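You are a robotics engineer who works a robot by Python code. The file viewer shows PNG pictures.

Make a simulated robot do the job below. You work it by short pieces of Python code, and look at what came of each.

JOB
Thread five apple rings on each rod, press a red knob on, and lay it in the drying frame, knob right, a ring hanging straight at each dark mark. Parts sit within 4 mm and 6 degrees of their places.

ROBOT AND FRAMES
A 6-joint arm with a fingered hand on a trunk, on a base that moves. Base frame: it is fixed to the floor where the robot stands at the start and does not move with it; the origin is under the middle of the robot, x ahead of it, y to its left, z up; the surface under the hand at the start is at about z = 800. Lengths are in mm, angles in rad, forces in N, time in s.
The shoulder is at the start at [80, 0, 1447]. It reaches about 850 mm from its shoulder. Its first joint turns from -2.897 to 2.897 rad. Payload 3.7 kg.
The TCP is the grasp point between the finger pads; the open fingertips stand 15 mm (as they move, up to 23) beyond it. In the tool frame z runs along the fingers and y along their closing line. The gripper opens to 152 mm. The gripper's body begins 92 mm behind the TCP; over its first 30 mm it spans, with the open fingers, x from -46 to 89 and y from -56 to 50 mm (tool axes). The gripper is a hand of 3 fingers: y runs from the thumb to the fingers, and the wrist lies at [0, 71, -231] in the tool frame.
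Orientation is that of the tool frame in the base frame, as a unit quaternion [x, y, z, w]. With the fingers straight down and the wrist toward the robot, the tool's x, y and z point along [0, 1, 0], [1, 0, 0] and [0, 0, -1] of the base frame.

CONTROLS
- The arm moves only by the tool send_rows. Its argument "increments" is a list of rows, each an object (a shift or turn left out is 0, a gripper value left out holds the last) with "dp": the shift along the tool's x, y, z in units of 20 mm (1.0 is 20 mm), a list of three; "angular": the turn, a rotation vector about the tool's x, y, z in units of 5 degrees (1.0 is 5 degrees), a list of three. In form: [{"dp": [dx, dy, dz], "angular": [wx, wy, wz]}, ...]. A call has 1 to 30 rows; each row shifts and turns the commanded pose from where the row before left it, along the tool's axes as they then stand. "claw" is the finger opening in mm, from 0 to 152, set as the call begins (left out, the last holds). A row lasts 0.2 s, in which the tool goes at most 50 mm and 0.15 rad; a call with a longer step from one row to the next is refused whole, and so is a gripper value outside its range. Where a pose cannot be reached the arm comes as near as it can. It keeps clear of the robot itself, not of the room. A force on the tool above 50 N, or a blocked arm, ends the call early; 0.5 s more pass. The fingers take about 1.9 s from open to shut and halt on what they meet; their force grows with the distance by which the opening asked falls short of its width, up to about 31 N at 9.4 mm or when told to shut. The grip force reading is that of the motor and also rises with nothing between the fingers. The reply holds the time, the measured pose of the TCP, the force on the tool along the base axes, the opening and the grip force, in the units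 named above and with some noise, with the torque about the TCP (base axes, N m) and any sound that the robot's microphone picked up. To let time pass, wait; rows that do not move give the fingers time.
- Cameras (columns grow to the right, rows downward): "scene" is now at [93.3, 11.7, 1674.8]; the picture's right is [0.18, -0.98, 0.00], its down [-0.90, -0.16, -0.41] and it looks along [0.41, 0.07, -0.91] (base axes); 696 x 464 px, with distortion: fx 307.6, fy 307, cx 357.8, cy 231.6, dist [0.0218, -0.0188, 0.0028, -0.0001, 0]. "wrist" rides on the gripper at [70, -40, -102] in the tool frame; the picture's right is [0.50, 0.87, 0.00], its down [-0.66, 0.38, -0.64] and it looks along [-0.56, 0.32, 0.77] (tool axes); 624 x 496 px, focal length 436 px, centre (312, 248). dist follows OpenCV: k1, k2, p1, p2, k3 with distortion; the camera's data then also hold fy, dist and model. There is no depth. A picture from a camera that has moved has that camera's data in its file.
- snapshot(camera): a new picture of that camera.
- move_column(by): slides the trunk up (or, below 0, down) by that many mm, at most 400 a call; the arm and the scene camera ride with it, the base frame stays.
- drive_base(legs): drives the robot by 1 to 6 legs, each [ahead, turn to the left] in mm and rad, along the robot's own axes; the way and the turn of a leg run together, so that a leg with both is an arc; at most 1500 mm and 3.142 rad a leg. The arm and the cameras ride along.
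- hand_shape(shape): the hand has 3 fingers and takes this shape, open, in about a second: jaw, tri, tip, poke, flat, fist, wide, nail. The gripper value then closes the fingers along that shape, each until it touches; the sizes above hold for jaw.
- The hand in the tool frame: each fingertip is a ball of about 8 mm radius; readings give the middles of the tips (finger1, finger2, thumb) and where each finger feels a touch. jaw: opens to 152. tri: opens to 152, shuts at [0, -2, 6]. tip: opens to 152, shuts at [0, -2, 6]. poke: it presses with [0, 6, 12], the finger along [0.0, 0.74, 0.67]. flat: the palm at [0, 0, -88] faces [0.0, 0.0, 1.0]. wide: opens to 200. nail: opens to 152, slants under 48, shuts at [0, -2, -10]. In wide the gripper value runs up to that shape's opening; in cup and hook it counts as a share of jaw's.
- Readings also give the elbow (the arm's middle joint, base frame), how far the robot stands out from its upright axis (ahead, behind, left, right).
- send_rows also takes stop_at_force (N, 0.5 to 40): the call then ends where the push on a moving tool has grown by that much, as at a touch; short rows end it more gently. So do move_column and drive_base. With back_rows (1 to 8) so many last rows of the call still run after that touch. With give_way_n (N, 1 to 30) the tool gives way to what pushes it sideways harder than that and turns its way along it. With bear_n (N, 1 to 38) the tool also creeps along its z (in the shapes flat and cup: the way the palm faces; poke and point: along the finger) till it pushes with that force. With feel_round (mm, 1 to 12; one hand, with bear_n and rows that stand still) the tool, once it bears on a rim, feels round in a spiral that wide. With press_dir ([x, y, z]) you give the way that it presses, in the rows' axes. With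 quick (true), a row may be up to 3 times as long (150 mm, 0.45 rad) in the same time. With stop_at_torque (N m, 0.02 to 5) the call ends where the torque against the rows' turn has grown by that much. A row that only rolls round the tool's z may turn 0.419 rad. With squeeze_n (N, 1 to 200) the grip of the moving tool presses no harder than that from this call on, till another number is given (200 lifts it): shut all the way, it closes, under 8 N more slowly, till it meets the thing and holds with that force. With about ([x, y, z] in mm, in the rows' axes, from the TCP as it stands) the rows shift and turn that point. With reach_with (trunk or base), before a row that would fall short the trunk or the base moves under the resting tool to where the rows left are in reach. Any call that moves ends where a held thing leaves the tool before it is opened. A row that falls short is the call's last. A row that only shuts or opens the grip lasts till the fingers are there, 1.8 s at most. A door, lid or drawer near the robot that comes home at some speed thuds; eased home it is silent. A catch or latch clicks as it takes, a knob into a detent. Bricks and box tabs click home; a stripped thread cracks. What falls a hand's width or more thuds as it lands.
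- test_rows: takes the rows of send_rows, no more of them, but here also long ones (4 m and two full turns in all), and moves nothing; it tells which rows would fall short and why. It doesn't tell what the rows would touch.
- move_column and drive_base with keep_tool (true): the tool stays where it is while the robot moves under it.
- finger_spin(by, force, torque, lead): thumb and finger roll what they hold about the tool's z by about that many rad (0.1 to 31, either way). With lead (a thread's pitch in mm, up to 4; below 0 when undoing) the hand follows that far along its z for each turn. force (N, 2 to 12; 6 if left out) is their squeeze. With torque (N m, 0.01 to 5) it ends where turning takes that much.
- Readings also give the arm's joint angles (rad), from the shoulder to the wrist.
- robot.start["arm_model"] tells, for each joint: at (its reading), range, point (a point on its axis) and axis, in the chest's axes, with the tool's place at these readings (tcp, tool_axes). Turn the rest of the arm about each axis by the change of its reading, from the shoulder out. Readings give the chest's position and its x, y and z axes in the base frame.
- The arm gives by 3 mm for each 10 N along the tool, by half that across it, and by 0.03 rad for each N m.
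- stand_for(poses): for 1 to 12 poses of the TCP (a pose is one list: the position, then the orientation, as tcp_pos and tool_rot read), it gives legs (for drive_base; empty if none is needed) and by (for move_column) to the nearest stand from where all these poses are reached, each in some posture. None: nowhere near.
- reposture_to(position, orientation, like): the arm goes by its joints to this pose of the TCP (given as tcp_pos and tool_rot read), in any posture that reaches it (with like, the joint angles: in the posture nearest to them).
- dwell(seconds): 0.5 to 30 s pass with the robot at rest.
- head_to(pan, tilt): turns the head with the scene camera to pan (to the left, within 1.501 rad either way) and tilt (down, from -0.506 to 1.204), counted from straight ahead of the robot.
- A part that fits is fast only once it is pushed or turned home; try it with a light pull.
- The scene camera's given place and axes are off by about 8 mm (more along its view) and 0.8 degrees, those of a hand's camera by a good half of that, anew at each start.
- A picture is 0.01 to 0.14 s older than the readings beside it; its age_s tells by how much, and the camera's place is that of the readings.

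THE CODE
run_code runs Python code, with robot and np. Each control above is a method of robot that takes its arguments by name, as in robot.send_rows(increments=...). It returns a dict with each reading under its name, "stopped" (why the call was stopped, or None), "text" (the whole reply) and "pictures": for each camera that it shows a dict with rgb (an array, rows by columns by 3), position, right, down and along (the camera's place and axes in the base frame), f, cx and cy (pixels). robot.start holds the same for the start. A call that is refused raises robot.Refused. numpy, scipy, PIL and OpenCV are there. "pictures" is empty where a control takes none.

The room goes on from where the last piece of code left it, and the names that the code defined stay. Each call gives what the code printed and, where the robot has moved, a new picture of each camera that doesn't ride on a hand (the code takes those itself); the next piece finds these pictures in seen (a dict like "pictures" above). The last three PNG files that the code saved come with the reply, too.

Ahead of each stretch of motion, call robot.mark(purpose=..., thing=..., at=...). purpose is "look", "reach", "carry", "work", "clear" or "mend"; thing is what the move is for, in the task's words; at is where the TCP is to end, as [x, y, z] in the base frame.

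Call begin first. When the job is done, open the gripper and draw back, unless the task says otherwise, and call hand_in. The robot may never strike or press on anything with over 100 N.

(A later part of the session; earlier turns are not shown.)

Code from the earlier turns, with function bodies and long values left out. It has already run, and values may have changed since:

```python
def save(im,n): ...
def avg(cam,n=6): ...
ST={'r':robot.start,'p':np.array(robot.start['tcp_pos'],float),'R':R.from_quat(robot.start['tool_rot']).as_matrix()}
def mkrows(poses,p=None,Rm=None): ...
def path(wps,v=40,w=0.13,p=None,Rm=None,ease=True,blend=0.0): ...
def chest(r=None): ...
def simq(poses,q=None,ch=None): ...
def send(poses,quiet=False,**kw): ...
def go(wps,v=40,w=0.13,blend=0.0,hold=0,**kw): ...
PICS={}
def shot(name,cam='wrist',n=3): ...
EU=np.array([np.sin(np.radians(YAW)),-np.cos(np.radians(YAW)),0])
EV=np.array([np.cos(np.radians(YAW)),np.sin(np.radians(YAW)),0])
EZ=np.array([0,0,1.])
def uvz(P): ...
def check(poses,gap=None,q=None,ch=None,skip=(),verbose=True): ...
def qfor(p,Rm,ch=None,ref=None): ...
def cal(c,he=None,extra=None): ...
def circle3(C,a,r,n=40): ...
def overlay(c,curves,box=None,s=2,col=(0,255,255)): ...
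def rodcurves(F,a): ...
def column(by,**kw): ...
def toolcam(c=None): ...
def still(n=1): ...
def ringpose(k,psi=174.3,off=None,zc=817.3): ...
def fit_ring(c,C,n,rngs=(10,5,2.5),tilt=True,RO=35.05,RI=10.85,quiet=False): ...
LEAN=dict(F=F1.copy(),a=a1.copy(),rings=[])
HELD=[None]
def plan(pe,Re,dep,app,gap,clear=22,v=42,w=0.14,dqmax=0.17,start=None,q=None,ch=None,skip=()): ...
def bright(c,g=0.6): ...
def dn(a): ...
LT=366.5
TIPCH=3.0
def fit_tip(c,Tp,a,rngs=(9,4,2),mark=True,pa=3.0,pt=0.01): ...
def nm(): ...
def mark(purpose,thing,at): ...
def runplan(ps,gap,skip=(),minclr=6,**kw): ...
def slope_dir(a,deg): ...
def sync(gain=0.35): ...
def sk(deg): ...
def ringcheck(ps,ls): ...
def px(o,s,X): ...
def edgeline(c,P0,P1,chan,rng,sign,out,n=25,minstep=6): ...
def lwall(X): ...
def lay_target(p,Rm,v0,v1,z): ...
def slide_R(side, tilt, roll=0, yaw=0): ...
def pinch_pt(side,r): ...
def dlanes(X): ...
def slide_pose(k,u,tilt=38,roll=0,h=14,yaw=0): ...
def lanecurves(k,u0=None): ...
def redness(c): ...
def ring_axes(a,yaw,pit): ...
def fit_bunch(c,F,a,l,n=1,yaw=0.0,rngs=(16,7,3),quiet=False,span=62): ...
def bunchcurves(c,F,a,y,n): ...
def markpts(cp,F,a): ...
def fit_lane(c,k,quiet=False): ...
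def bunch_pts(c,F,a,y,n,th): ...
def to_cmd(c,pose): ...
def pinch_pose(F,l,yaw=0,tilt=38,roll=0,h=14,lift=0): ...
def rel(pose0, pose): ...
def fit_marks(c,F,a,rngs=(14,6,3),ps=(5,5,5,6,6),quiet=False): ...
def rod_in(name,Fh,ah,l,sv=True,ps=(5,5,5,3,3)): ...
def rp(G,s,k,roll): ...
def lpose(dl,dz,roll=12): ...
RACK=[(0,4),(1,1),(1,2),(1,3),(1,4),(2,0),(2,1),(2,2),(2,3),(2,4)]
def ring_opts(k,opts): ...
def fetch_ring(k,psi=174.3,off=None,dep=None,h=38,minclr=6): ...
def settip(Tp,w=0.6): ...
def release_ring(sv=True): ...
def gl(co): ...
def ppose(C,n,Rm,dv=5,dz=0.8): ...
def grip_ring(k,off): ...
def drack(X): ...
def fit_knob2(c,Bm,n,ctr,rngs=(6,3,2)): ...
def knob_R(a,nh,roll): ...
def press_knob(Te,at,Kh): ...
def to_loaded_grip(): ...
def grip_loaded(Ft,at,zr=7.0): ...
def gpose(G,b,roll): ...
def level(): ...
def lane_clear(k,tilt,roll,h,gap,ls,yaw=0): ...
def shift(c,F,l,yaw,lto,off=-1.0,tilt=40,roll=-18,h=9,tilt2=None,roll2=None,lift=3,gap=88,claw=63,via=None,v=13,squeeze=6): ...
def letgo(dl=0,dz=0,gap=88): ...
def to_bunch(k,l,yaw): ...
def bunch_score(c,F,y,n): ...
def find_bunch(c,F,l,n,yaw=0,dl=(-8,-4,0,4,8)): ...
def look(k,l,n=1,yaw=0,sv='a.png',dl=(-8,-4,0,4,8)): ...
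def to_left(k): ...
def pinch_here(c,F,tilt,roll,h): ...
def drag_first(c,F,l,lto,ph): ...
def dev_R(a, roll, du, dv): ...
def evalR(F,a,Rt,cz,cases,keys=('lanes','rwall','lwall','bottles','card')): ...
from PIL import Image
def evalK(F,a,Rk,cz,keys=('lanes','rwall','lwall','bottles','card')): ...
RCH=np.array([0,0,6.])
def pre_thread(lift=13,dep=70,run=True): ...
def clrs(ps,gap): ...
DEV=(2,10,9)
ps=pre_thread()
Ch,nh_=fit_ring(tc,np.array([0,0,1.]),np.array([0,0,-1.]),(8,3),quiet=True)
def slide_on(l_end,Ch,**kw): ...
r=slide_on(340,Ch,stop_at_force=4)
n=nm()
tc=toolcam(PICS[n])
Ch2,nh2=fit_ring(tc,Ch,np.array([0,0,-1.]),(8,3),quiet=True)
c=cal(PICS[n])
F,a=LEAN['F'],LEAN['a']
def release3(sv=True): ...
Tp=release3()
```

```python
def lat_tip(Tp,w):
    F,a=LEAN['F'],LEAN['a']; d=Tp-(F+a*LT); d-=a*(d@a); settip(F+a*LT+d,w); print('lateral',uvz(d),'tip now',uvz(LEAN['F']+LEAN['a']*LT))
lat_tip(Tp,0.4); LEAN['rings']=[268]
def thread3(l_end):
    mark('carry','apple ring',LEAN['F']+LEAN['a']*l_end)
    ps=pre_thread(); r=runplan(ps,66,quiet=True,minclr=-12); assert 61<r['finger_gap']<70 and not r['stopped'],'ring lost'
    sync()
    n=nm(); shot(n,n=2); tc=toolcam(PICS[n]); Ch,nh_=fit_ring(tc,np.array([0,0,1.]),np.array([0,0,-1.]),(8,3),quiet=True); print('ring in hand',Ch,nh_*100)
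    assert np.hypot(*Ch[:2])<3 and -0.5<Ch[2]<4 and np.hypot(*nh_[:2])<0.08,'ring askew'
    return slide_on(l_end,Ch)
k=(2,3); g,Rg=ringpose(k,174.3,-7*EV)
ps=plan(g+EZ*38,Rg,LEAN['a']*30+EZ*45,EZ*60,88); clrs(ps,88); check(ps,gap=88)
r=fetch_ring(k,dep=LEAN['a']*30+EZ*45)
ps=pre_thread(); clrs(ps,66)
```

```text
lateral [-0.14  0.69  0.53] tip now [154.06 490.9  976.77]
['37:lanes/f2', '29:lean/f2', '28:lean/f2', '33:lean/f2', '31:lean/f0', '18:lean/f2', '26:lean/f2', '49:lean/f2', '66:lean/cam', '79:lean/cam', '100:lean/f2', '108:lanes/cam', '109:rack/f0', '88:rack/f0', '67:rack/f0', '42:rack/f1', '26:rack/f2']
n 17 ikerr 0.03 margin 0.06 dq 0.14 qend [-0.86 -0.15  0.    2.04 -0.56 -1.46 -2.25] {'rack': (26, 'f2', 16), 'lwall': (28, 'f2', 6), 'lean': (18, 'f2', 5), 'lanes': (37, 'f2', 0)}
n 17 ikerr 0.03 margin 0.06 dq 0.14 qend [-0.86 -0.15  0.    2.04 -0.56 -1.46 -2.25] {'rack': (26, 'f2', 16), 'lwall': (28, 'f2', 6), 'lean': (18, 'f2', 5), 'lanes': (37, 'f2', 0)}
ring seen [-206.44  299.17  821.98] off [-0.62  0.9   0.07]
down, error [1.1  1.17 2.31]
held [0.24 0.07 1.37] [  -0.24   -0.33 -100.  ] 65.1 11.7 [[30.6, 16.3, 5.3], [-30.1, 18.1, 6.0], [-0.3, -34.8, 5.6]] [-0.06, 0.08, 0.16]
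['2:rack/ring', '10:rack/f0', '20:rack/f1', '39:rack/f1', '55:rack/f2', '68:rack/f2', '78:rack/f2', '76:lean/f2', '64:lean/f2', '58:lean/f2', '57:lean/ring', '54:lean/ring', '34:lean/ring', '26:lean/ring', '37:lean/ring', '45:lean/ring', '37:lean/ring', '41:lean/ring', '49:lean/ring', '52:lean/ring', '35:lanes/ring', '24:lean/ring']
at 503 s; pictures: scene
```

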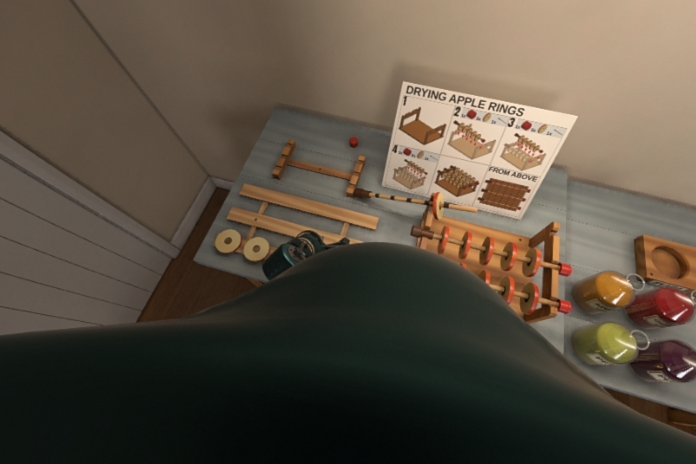

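```python
r=thread3(340); assert not r['stopped'] and np.linalg.norm(r['ft_force'])<4
n=nm(); shot(n,n=1); Image.fromarray(PICS[n]['rgb']).save('b.png')
tc=toolcam(PICS[n]); Ch2,nh2=fit_ring(tc,np.array([0,0,1.5]),np.array([0,0,-1.]),(8,3),quiet=True); print('ring in hand',Ch2,nh2*100)
assert -0.5<Ch2[2]<4 and np.hypot(*nh2[:2])<0.1
Tp=release3(); LEAN['rings']=[268,277]
```

```text
n 22 ikerr 0.04 margin 0.07 dq 0.12 qend [ 0.79  0.74  0.    1.08  0.21 -1.93 -2.18] {'table': (15, 'f2', 0), 'rack': (2, 'ring', 0), 'lwall': (43, 'ring', 12), 'lean': (24, 'ring', 21), 'lanes': (27, 'ring', 21)}
ring in hand [ 0.19 -0.28  1.62] [  -0.22    0.19 -100.  ]
t 509.6 p [ 483.2 -179.9  964.6] dcmd [ 2.24 -0.19  0.56] rot err deg [ 0.37  0.03 -0.3 ] F [-0.2, -0.6, 0.7] gap 64.9 gf 11.9 stop None
   {'touch': [[30.1, 17.3, 5.6], [-30.7, 16.8, 6.7], [-0.2, -35.7, 6.1]], "joints allow a turn about the tool's z of": [0.349, -1.047]}
ring in hand [ 0.05 -0.24  1.64] [  -0.02    0.16 -100.  ]
tip fit n [0, 4, 9] y [-0.89  0.37  0.37  0.13 -0.18] sd [1.54 0.64 0.38 0.94 0.58] med 0.48
tip [153.36 490.65 976.06] moved [-0.7  -0.25 -0.71]
at 512 s; pictures: scene, b.png, a.png
```

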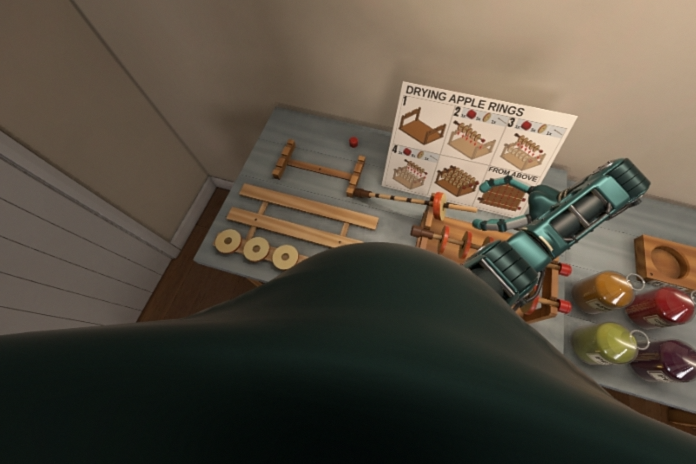

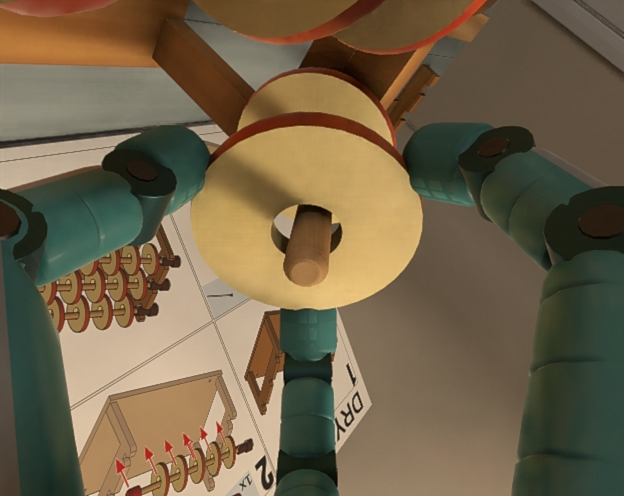

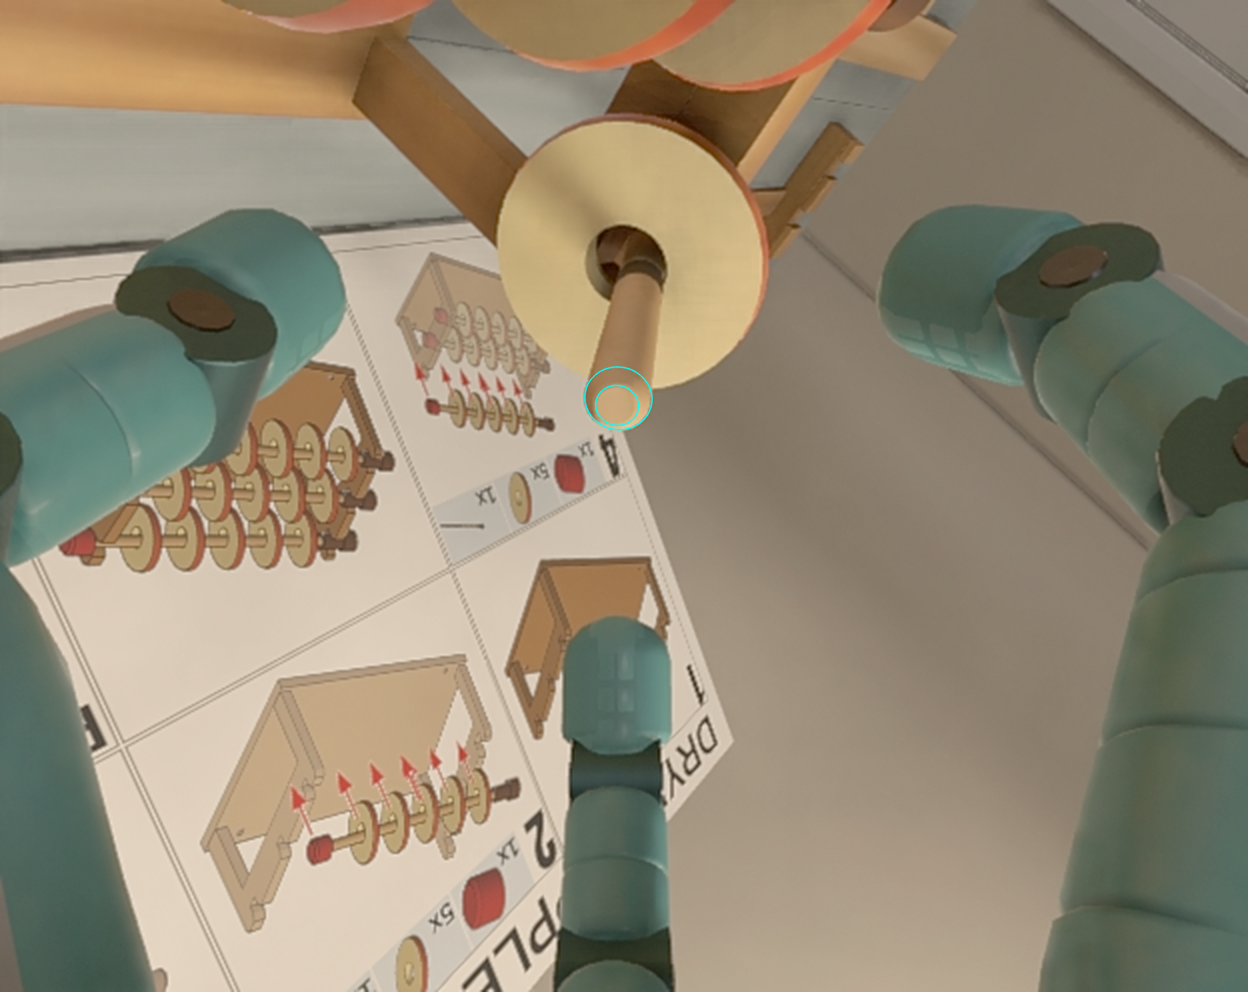

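```python
lat_tip(Tp,0.4)
r=fetch_ring((2,2),dep=LEAN['a']*30+EZ*45)
def raise3(top=38.5,l=337,roll1=12,du1=8,dv1=9,e=RCH):
    F,a=LEAN['F'],LEAN['a']; s0=np.degrees(np.arcsin(a[2])); out=[]
    for f in np.linspace(0,1,5):
        b=slope_dir(a,s0+(top-s0)*f); Rt=dev_R(b,DEV[0]+(roll1-DEV[0])*f,DEV[1]+(du1-DEV[1])*f,DEV[2]+(dv1-DEV[2])*f)
        out.append((F+b*(l-6)-dn(b)*4.0-Rt@e,Rt))
    return out
for roll1,du1,dv1 in ((2,10,9),(2,6,9),(10,8,9),(10,6,9),(16,6,6),(10,4,9)):
    U=raise3(38.5,337,roll1,du1,dv1); q=qfor(*U[0]); sq=simq(U,q); print(roll1,du1,dv1,sq[:,8].round(2),sq[-1,:7].round(2))
    check(U,gap=66,q=q,skip=('lean',))
```

```text
lateral [ 0.08 -0.41 -0.31] tip now [154.09 490.74 976.65]
n 18 ikerr 0.06 margin 0.06 dq 0.14 qend [-1.01  0.06  0.    1.81 -0.61 -1.52 -2.11] {'rack': (26, 'f2', 17), 'lwall': (34, 'f2', 4), 'lean': (31, 'f2', 3), 'lanes': (41, 'f2', 0)}
ring seen [-292.12  298.92  821.87] off [-0.23  0.38 -0.05]
down, error [-1.37  0.34  1.54]
held [ 0.22 -0.19  1.9 ] [   0.23   -0.13 -100.  ] 65.6 12.5 [[31.3, 17.5, 6.1], [-30.0, 17.3, 5.8], [-1.0, -34.6, 5.8]] [-0.04, 0.02, 0.23]
2 10 9 [ 0.1   0.03 -0.03 -0.09 -0.14] [ 0.54  0.61  0.    1.55  0.04 -2.15 -1.97]
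n 5 ikerr 0.01 margin -0.14 dq 0.11 qend [ 0.54  0.61  0.    1.55  0.04 -2.15 -1.97] {'lanes': (22, 'ring', 0)}
2 6 9 [ 0.1   0.03 -0.03 -0.08 -0.13] [ 0.57  0.62  0.    1.5   0.12 -2.14 -1.96]
n 5 ikerr 0.0 margin -0.13 dq 0.1 qend [ 0.57  0.62  0.    1.5   0.12 -2.14 -1.96] {'lanes': (22, 'ring', 0)}
10 8 9 [ 0.1   0.04  0.   -0.04 -0.08] [ 0.56  0.59  0.    1.57  0.12 -2.08 -2.06]
n 5 ikerr 0.01 margin -0.08 dq 0.12 qend [ 0.56  0.59  0.    1.57  0.12 -2.08 -2.06] {'lanes': (22, 'ring', 0)}
10 6 9 [ 0.1   0.05  0.   -0.04 -0.07] [ 0.58  0.6   0.    1.55  0.16 -2.08 -2.05]
n 5 ikerr 0.0 margin -0.07 dq 0.11 qend [ 0.58  0.6   0.    1.55  0.16 -2.08 -2.05] {'lanes': (22, 'ring', 0)}
16 6 6 [ 0.1   0.05  0.02 -0.01 -0.03] [ 0.59  0.56  0.    1.61  0.2  -2.04 -2.07]
n 5 ikerr 0.01 margin -0.03 dq 0.13 qend [ 0.59  0.56  0.    1.61  0.2  -2.04 -2.07] {'lanes': (22, 'ring', 0)}
10 4 9 [ 0.1   0.05  0.01 -0.03 -0.06] [ 0.59  0.6   0.    1.52  0.2  -2.07 -2.05]
n 5 ikerr 0.0 margin -0.06 dq 0.1 qend [ 0.59  0.6   0.    1.52  0.2  -2.07 -2.05] {'lanes': (22, 'ring', 0)}
at 519 s; pictures: scene
```

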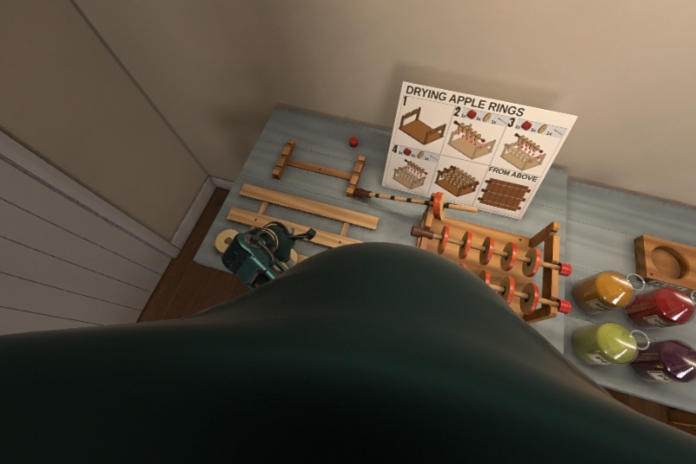

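```python
c_,yw=chest()
for by in (35,45,55):
  c1=c_+[0,0,by]
  for roll1,du1,dv1 in ((2,6,9),(8,6,9)):
    U=raise3(38.5,337,roll1,du1,dv1); q=qfor(*U[0],c1); sq=simq(U,q,c1); print(by,roll1,du1,dv1,sq[:,8].round(2),sq[0,:7].round(2),sq[-1,:7].round(2))
  print([None if (q:=qfor(*ringpose(k,174.3,-7*EV),c1)) is None else q.round(2) for k in RACK])
```

```text
35 2 6 9 [ 0.22  0.15  0.09  0.03 -0.02] [ 0.69  0.63  0.    1.06  0.21 -1.79 -2.11] [ 0.57  0.58  0.    1.43  0.11 -2.03 -1.98]
35 8 6 9 [0.22 0.16 0.11 0.06 0.02] [ 0.69  0.63  0.    1.06  0.21 -1.79 -2.11] [ 0.57  0.56  0.    1.47  0.14 -1.99 -2.05]
[array([-1.17,  0.71,  0.  ,  0.47, -0.77, -1.08, -1.53]), array([-1.11,  0.31,  0.  ,  1.19, -0.68, -1.28, -1.81])]
45 2 6 9 [0.26 0.19 0.12 0.06 0.01] [ 0.69  0.63  0.    1.02  0.21 -1.75 -2.12] [ 0.57  0.57  0.    1.41  0.11 -2.   -1.98]
45 8 6 9 [0.26 0.2  0.14 0.09 0.05] [ 0.69  0.63  0.    1.02  0.21 -1.75 -2.12] [ 0.57  0.55  0.    1.44  0.14 -1.95 -2.05]
[None, array([-1.11,  0.32,  0.  ,  1.14, -0.68, -1.25, -1.78])]
55 2 6 9 [0.3  0.22 0.16 0.1  0.04] [ 0.69  0.63  0.    0.98  0.21 -1.71 -2.13] [ 0.57  0.56  0.    1.39  0.11 -1.97 -1.98]
55 8 6 9 [0.3  0.23 0.18 0.13 0.08] [ 0.69  0.63  0.    0.98  0.21 -1.71 -2.13] [ 0.57  0.54  0.    1.42  0.14 -1.92 -2.06]
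[None, array([-1.11,  0.33,  0.  ,  1.08, -0.69, -1.22, -1.75])]
at 519 s; pictures: none, as the robot has not moved
```

```python
mark('carry','apple ring',LEAN['F']+LEAN['a']*337)
r=column(55); sync(); assert 61<r['finger_gap']<70
F,a=LEAN['F'],LEAN['a']; Rt=dev_R(a,*DEV)
ps=plan(F+a*(LT+26)-Rt@RCH,Rt,EZ*35+EU*20,a*40+EZ*8,66,v=38,w=0.125,dqmax=0.14,clear=26); clrs(ps,66)
r=runplan(ps,66,quiet=True); assert 61<r['finger_gap']<70 and not r['stopped'],'ring lost'
sync()
n=nm(); shot(n,n=2); tc=toolcam(PICS[n]); Ch,nh_=fit_ring(tc,np.array([0,0,1.]),np.array([0,0,-1.]),(8,3),quiet=True); print('ring in hand',Ch,nh_*100)
assert np.hypot(*Ch[:2])<3 and -0.5<Ch[2]<4 and np.hypot(*nh_[:2])<0.08,'ring askew'
r=slide_on(337,Ch)
n=nm(); shot(n,n=2); Image.fromarray(PICS[n]['rgb']).save('b.png')
tc=toolcam(PICS[n]); Ch2,nh2=fit_ring(tc,np.array([0,0,1.5]),np.array([0,0,-1.]),(8,3),quiet=True); print('ring in hand',Ch2,nh2*100)
```

```text
t 520.4 p [318.2 259.9 878.9] dcmd [-1.86 -1.6  -1.59] rot err deg [-0.15 -0.03 -0.06] F [-0.6, -0.3, -0.4] gap 65.6 gf 12.0 stop None
   {'touch': [[31.5, 17.0, 6.9], [-30.3, 17.7, 6.2], [-1.2, -35.6, 6.3]]}
chest [0.5, 0.4, 1440.7] [-1.009, 0.054, 0.0, 1.677, -0.625, -1.412, -2.035]
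['62:rack/f1', '82:rack/f2', '97:rack/f2', '112:rack/f2', '127:rack/f2', '128:lanes/cam', '119:lanes/cam', '112:lean/cam', '92:lean/f2', '69:lean/f2', '51:lean/f2', '39:lean/f2', '36:lean/f2', '39:lean/f2', '25:lean/f2', '27:lean/f2', '36:lean/ring', '41:lean/ring', '34:lanes/ring', '24:lean/ring']
n 20 ikerr 0.02 margin 0.1 dq 0.13 qend [ 0.79  0.73  0.    0.88  0.2  -1.73 -2.23] {'lean': (24, 'ring', 19), 'lanes': (27, 'ring', 19)}
ring in hand [-0.1  -0.45  1.85] [   0.18   -0.44 -100.  ]
t 526.6 p [ 482.2 -178.5  964.3] dcmd [ 0.91 -1.28  1.47] rot err deg [-0.2  -0.44 -0.03] F [-0.4, 0.3, -1.2] gap 65.8 gf 12.0 stop None
   {'touch': [[30.5, 16.9, 5.4], [-29.9, 17.9, 6.3], [-0.9, -34.2, 6.1]], "joints allow a turn about the tool's z of": [0.524, -0.873]}
ring in hand [-0.12 -0.46  1.85] [   0.32   -0.34 -100.  ]
at 527 s; pictures: scene, b.png
```

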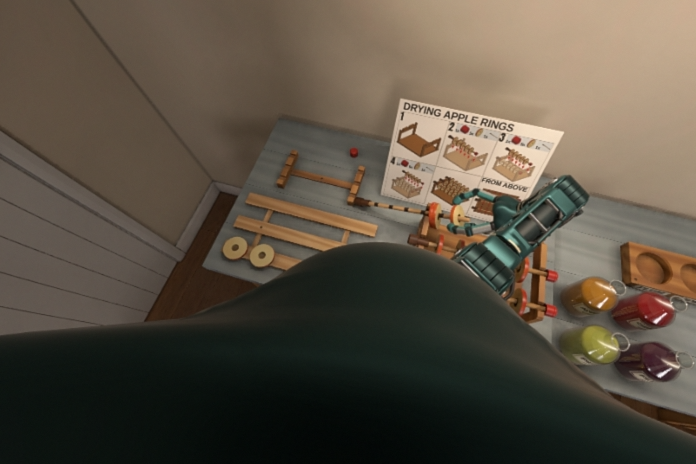

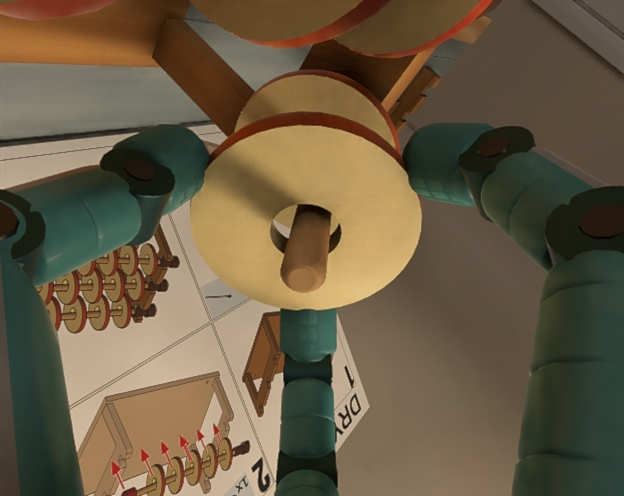

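```python
sync()
UPW=raise3(38.5,337,7,6,9,e=Ch2+[0,0,4.25]); ps=path(UPW,v=12,w=0.05); check(ps,gap=66,skip=('lean',))
t=robot.test_rows(increments=mkrows(ps))['text']; assert 'every row' in t,t
mark('work','rod',UPW[-1][0])
r=send(ps+[ps[-1]]*2)
n=nm(); shot(n,n=2); Image.fromarray(PICS[n]['rgb']).save('b.png')
s=avg('scene',3); Image.fromarray(s['rgb'][120:330,300:600]).resize((1200,840),Image.LANCZOS).save('s.png')
```

```text
n 8 ikerr 0.0 margin 0.07 dq 0.09 qend [ 0.57  0.55  0.    1.42  0.13 -1.94 -2.05] {'lanes': (22, 'ring', 0)}
t 529.1 p [ 493.1 -139.6 1023.8] dcmd [ 0.15 -0.77 -0.86] rot err deg [-0.03  0.15  0.16] F [-0.1, 0.2, -0.2] gap 65.8 gf 11.8 stop None
   {'mean force': [-0.51, -0.13, -0.17], 'touch': [[30.2, 16.8, 7.1], [-30.1, 17.7, 6.6], [-1.2, -35.0, 5.7]], "joints allow a turn about the tool's z of": [0.175, -1.047]}
at 529 s; pictures: scene, b.png, s.png
```

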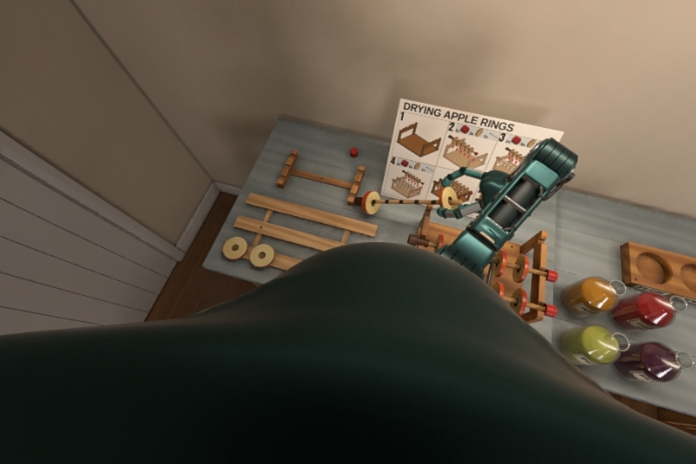

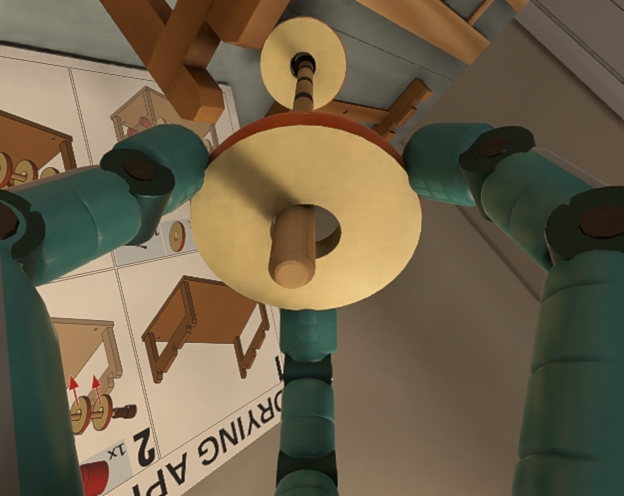

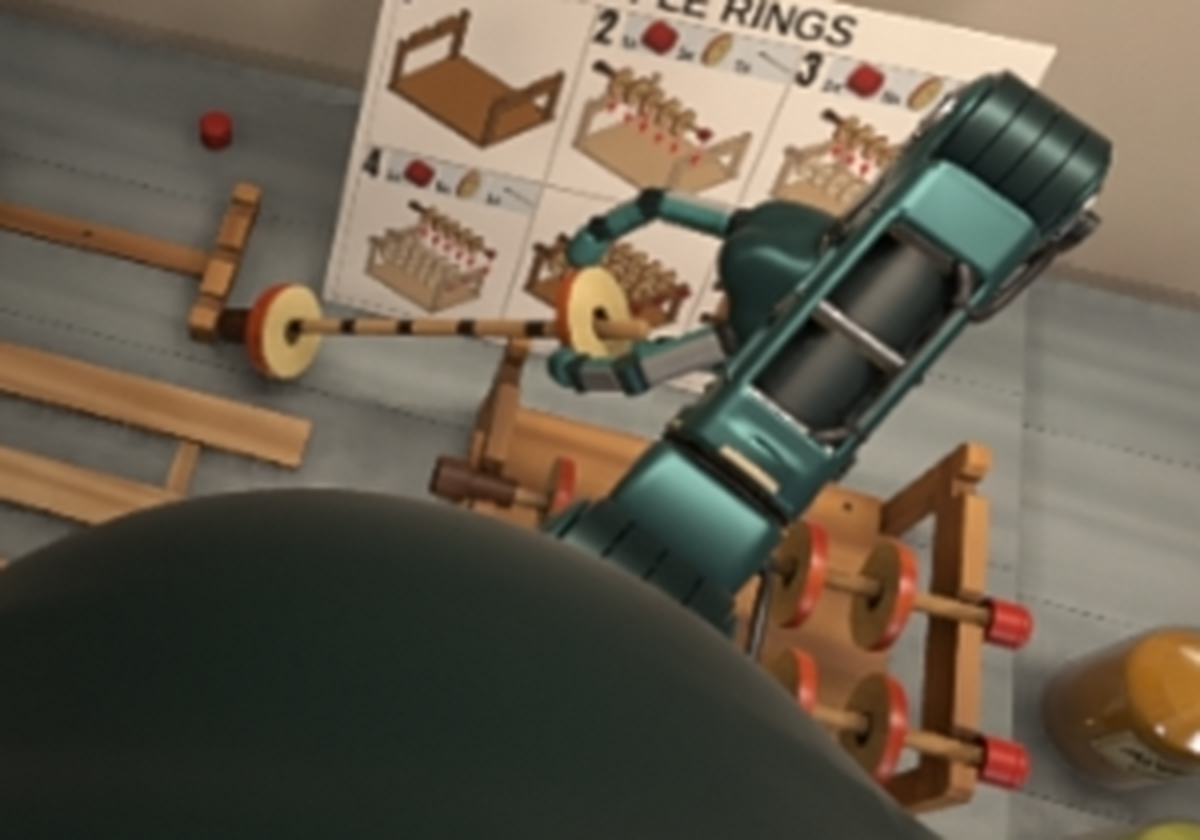

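```python
c=cal(PICS[n]); F,a=LEAN['F'],LEAN['a']; b=slope_dir(a,38.5)
C0=F+b*72+dn(b)*4.85
Cr,nr=fit_ring(c,C0,b,(12,6,3)); print('ring2',uvz(Cr),'expected',uvz(C0),uvz(nr))
Tp,a_=fit_tip(c,F+b*LT,b,mark=False,pa=4); print('tip',uvz(Tp),uvz(F+b*LT))
save(overlay(bright(c),[circle3(Cr,nr,35),circle3(Cr,nr,10.85),circle3(Tp-b*TIPCH,b,5.9)]+rodcurves(F,b)),'a.png')
```

```text
ring fit n [58, 58] y [-0.51  2.65  0.54 -0.22  5.46] med 0.38
ring2 [-106.02  543.57  850.16] expected [-108.14  543.6   851.91] [ 0.85 -0.17  0.49]
tip fit n [0, 8, 0] y [-0.01 -1.04  0.38  0.54 -0.31] sd [4.   0.69 0.6  0.98 0.92] med 0.33
tip [ 115.29  499.61 1038.7 ] [ 114.83  498.65 1039.04]
at 529 s; pictures: a.png
```

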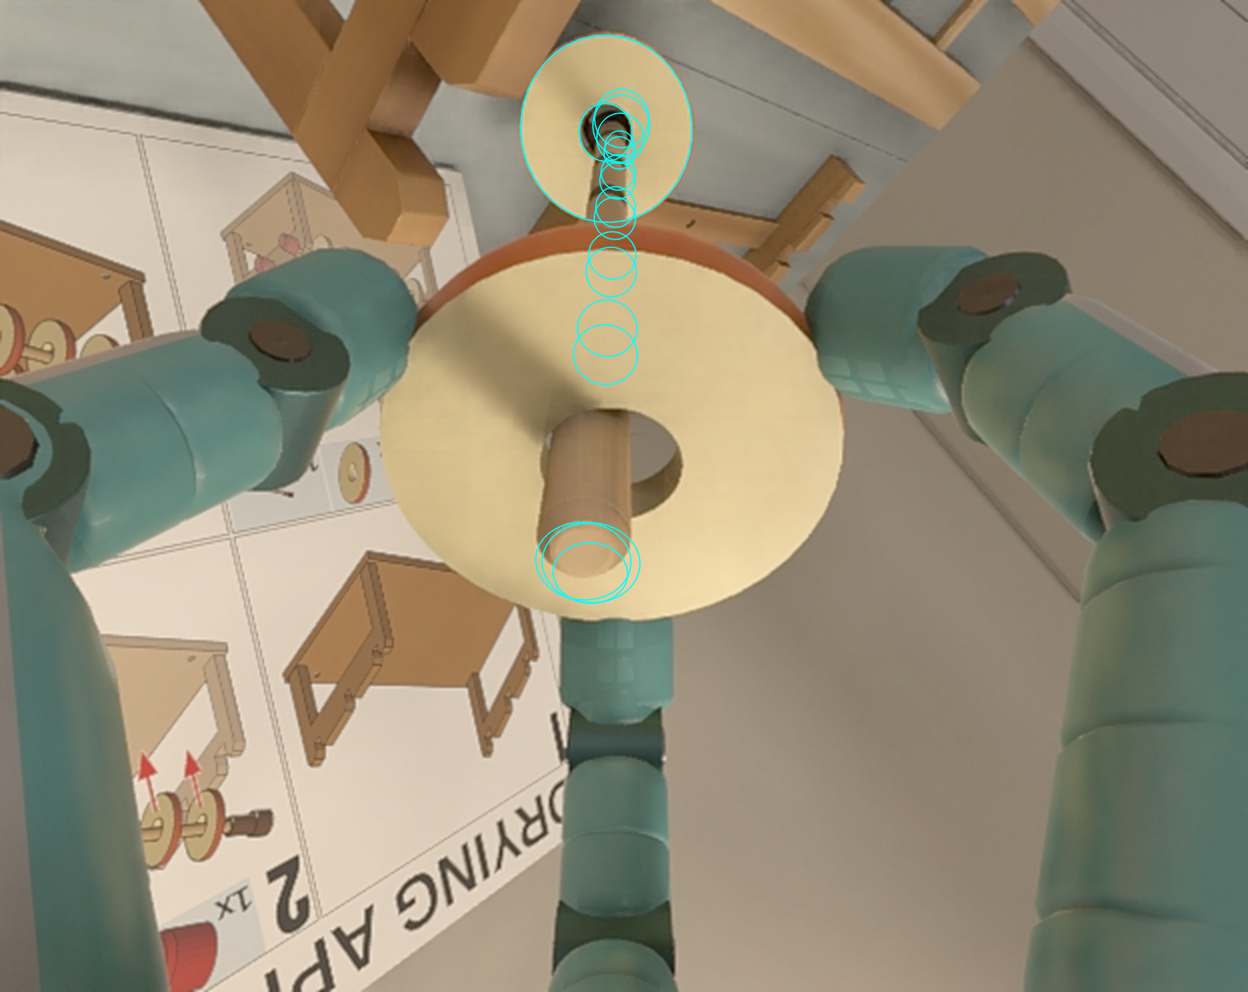

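```python
F,a=LEAN['F'],LEAN['a']; e_=Ch2+[0,0,4.25]
mark('work','rod',UPW[0][0])
ps=path(UPW[::-1][1:]+[(F+a*329+dn(a)*2-UPW[0][1]@e_,UPW[0][1])],v=12,w=0.05)
r=send(ps+[ps[-1]])
n=nm(); shot(n,n=2); Image.fromarray(PICS[n]['rgb']).save('b.png')
c=cal(PICS[n]); save(overlay(bright(c),[circle3(F+a*(LT-TIPCH),a,5.9),circle3(F+a*LT,a,3.7)]),'a.png')
```

```text
t 531.4 p [ 481.5 -175.7  960.4] dcmd [-0.3  -0.2  -1.53] rot err deg [-0.05  0.37  0.13] F [-0.3, -0.4, 0.1] gap 65.8 gf 11.9 stop None
   {'touch': [[30.0, 17.4, 6.2], [-29.3, 18.6, 6.3], [-1.0, -34.8, 5.5]], "joints allow a turn about the tool's z of": [0.524, -0.873]}
at 531 s; pictures: scene, b.png, a.png
```

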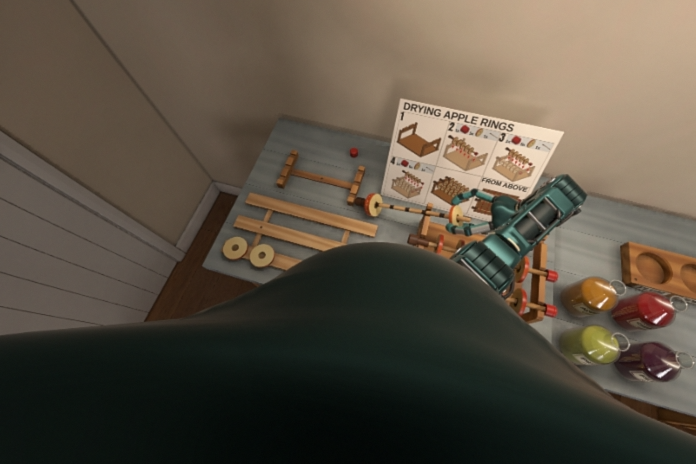

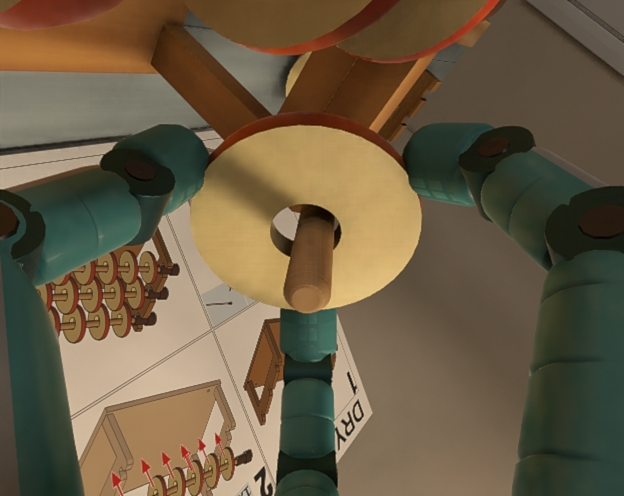

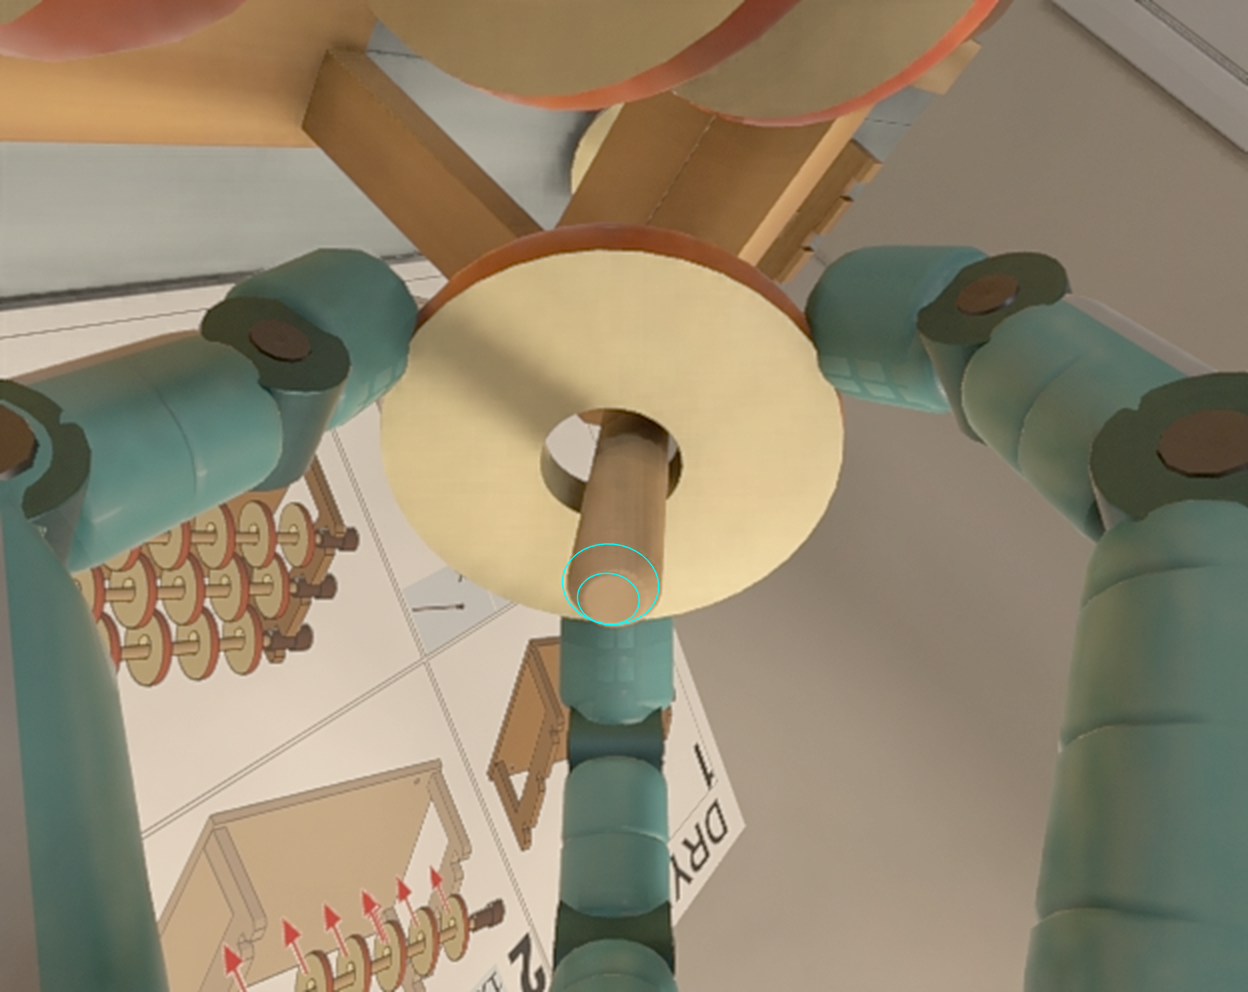

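```python
Tp=release3(); LEAN['rings']=[59,68,268]
```

```text
tip fit n [0, 5, 9] y [-0.48 -0.4  -0.6   0.24 -0.33] sd [1.24 0.52 0.32 1.   0.97] med 0.32
tip [153.49 491.3  976.94] moved [-0.59  0.56  0.29]
at 534 s; pictures: scene, a.png
```

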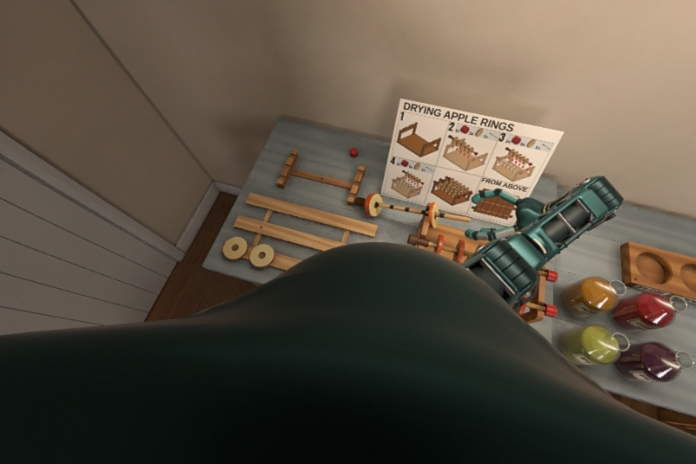

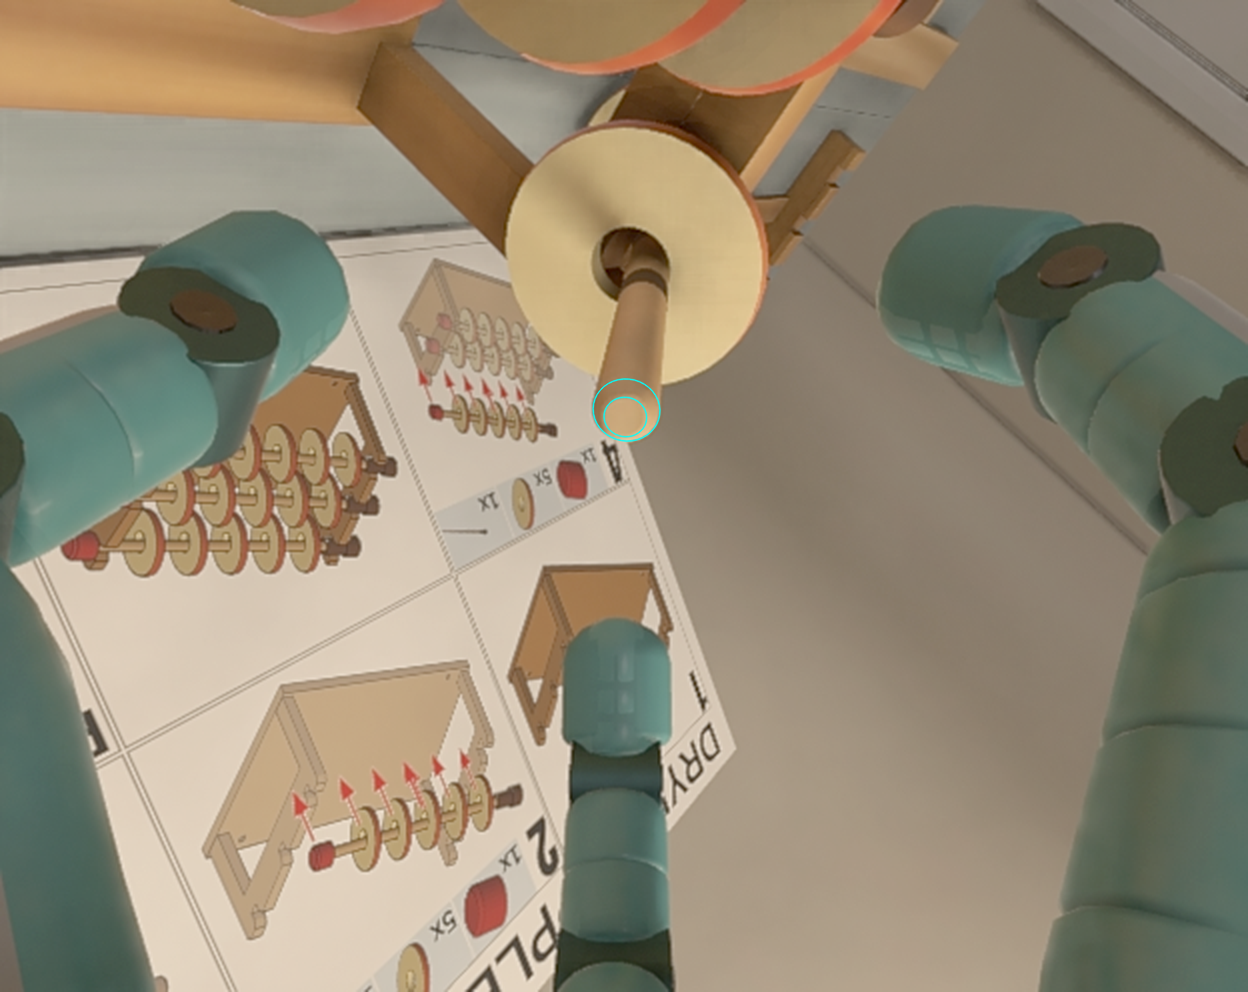

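```python
lat_tip(Tp,0.5)
r=fetch_ring((2,1),dep=LEAN['a']*30+EZ*45)
ps=pre_thread(); clrs(ps,66)
r=thread3(340); assert not r['stopped'] and np.linalg.norm(r['ft_force'])<4
n=nm(); shot(n,n=1); Image.fromarray(PICS[n]['rgb']).save('b.png')
tc=toolcam(PICS[n]); Ch2,nh2=fit_ring(tc,np.array([0,0,1.5]),np.array([0,0,-1.]),(8,3),quiet=True); print('ring in hand',Ch2,nh2*100)
assert -0.5<Ch2[2]<4 and np.hypot(*nh2[:2])<0.1
Tp=release3(); LEAN['rings']=[59,68,268,277]
```

```text
lateral [-0.17  0.47  0.51] tip now [154.   490.98 976.9 ]
n 19 ikerr 0.04 margin 0.24 dq 0.12 qend [-1.11  0.3   0.    1.28 -0.66 -1.35 -1.86] {'rack': (26, 'f2', 18), 'lwall': (24, 'f2', 4), 'lean': (20, 'f2', 3), 'lanes': (40, 'f2', 0)}
ring seen [-377.69  299.24  822.13] off [0.27 0.44 0.22]
down, error [-0.25  0.18  2.96]
held [-0.21  0.39  0.69] [  -0.16   -0.41 -100.  ] 66.6 12.1 [[31.4, 17.3, 5.9], [-31.4, 18.8, 6.1], [-0.9, -35.6, 5.1]] [-0.05, 0.01, -0.03]
['-0:rack/ring', '8:rack/ring', '22:rack/f1', '39:rack/f2', '53:rack/f2', '67:rack/f2', '76:rack/f2', '87:rack/f2', '95:lean/f2', '80:lean/f2', '69:lean/f2', '72:lean/f2', '77:lean/f2', '66:lean/f2', '44:lean/f2', '30:lean/f2', '27:lean/f2', '38:lean/f2', '27:lean/f2', '28:lean/f2', '46:lean/ring', '34:lanes/ring', '24:lean/ring']
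n 23 ikerr 0.03 margin 0.1 dq 0.13 qend [ 0.79  0.73  0.    0.88  0.2  -1.73 -2.23] {'table': (13, 'f2', 0), 'rack': (0, 'ring', 0), 'lean': (24, 'ring', 22), 'lanes': (27, 'ring', 22)}
ring in hand [-0.54  0.24  0.68] [  -0.15   -0.34 -100.  ]
t 548.1 p [ 479.4 -180.5  961.9] dcmd [-0.99 -1.35 -1.25] rot err deg [ 0.02 -0.1  -0.02] F [0.3, 0.5, -0.2] gap 65.8 gf 12.3 stop None
   {'touch': [[31.2, 17.2, 6.5], [-30.4, 18.3, 6.1], [-1.1, -35.7, 6.9]], "joints allow a turn about the tool's z of": [0.524, -0.873]}
ring in hand [-0.5   0.24  0.85] [   0.47    0.06 -100.  ]
tip fit n [0, 4, 9] y [-0.57  0.09 -0.64  0.35 -0.69] sd [1.38 0.57 0.36 1.02 0.68] med 0.38
tip [153.21 491.08 977.22] moved [-0.79  0.1   0.32]
at 551 s; pictures: scene, b.png, a.png
```

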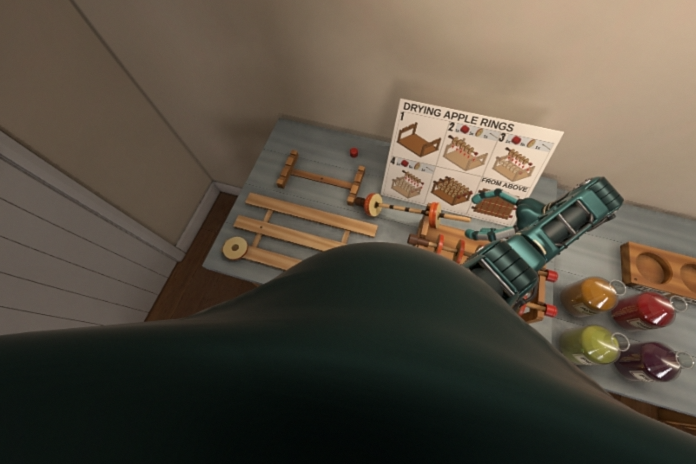

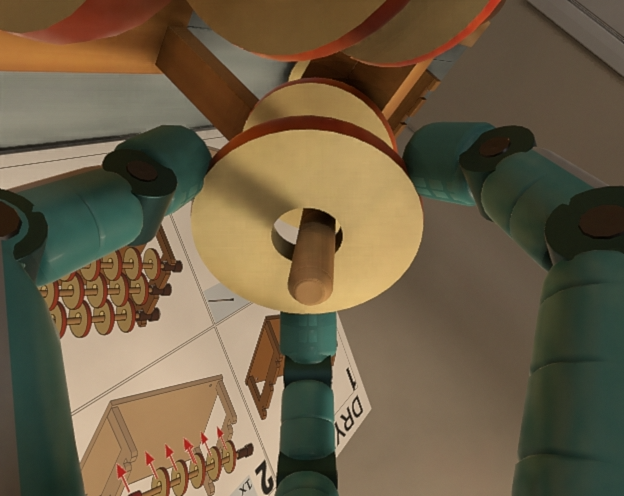

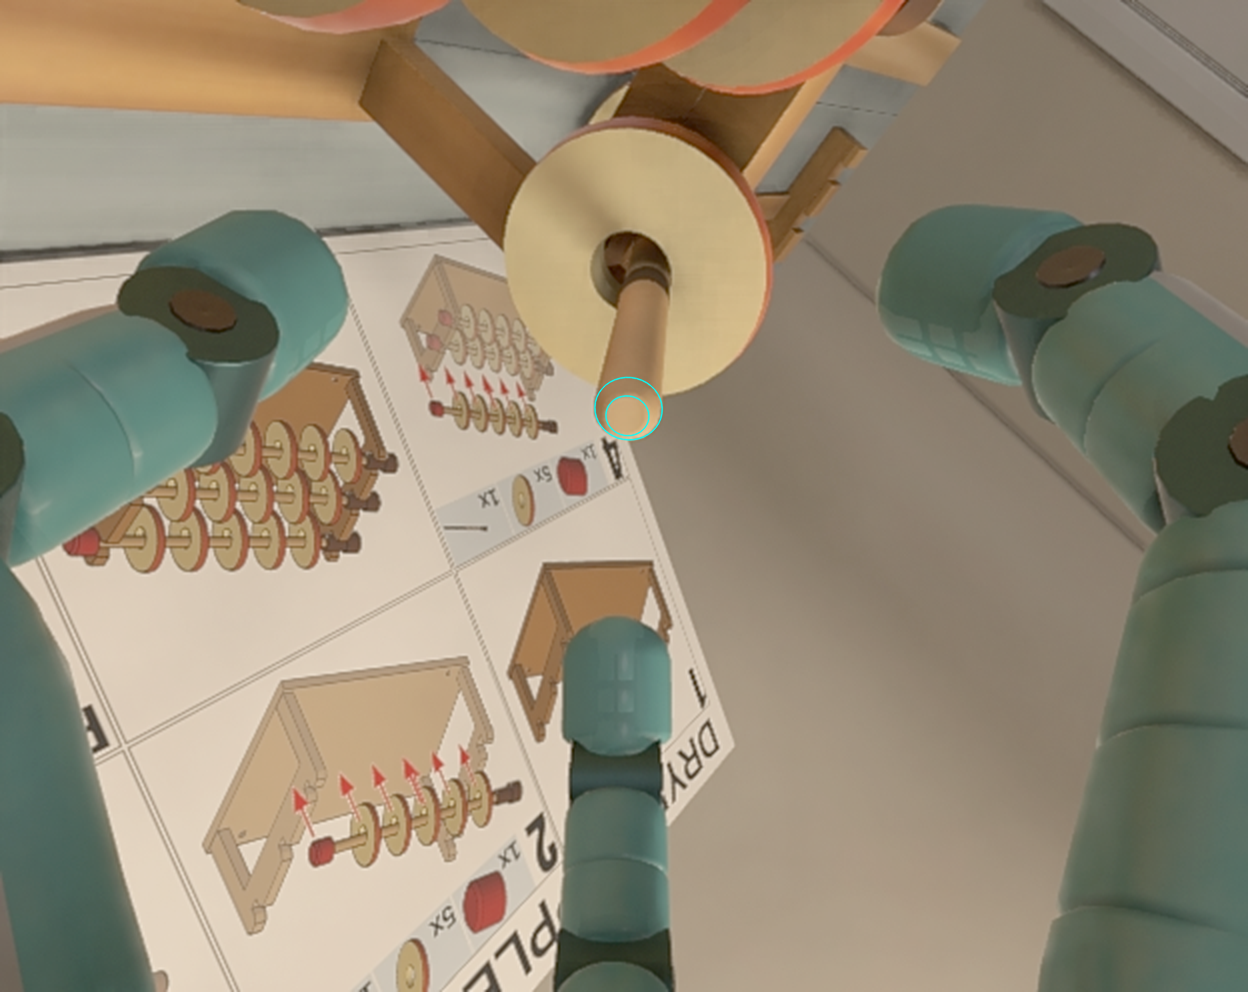

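```python
lat_tip(Tp,0.4)
k=(2,0); off=-7*EV; g,Rg=ringpose(k,174.3,off); mark('reach','apple ring',g); HELD[0]=None
ps=plan(g+EZ*(38+48),Rg,LEAN['a']*30+EZ*45,EZ*40,88); clrs(ps,88); runplan(ps,88,claw=88,quiet=True); sync()
r=column(-48); sync()
r=grip_ring(k,off); RACK.remove(k)
ps=pre_thread(); clrs(ps,66); check(ps,gap=66)
```

```text
lateral [-0.3   0.    0.57] tip now [153.88 490.98 977.13]
['32:lean/f2', '24:lean/f2', '32:lean/f2', '15:lean/f2', '29:lwall/f2', '50:lwall/f2', '52:lean/cam', '68:lean/cam', '77:lean/f2', '87:lean/f2', '104:lean/f2', '113:stand/f2', '112:stand/f2', '114:stand/f2', '117:rack/f2', '113:rack/f2', '109:rack/f2', '99:rack/f0', '85:rack/f2', '73:rack/f2']
n 20 ikerr 0.05 margin 0.25 dq 0.12 qend [-1.17  0.58  0.    0.99 -0.68 -1.38 -1.8 ] {'lwall': (28, 'f2', 3), 'lean': (15, 'f2', 3), 'lanes': (41, 'f2', 0)}
t 556.3 p [336.1 433.5 862.6] dcmd [-0.54  0.75  0.83] rot err deg [ 0.17 -0.07  0.06] F [0.5, -0.3, 0.3] gap 86.5 gf 0.0 stop None
chest [0.4, -0.2, 1395.5] [-1.169, 0.578, 0.0, 0.988, -0.677, -1.37, -1.801]
ring seen [-464.09  298.05  822.26] off [-0.06 -1.02  0.34]
down, error [-0.63 -0.73  0.56]
held [ 0.29 -0.09  1.89] [   0.01   -0.81 -100.  ] 66.5 12.6 [[31.2, 16.9, 6.7], [-29.9, 18.2, 5.0], [-1.0, -35.5, 6.3]] [0.22, 0.06, 0.04]
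['3:rack/ring', '11:rack/ring', '23:rack/f0', '36:rack/f2', '45:rack/f2', '55:rack/f2', '60:rack/f2', '66:rack/f2', '66:stand/f2', '66:stand/f2', '72:stand/f2', '79:stand/f2', '85:stand/f2', '66:card/f2', '48:card/f2', '46:card/f2', '47:card/f2', '50:card/f2', '56:card/f2', '49:lean/ring', '39:lean/ring', '39:lean/ring', '41:lean/ring', '26:lean/ring', '28:lean/ring', '36:lanes/ring', '24:lean/ring']
n 27 ikerr 0.02 margin 0.1 dq 0.09 qend [ 0.79  0.73  0.    1.06  0.21 -1.9  -2.19] {'table': (15, 'f0', 0), 'rack': (3, 'ring', 0), 'lean': (24, 'ring', 26), 'lanes': (27, 'ring', 26)}
at 559 s; pictures: scene
```

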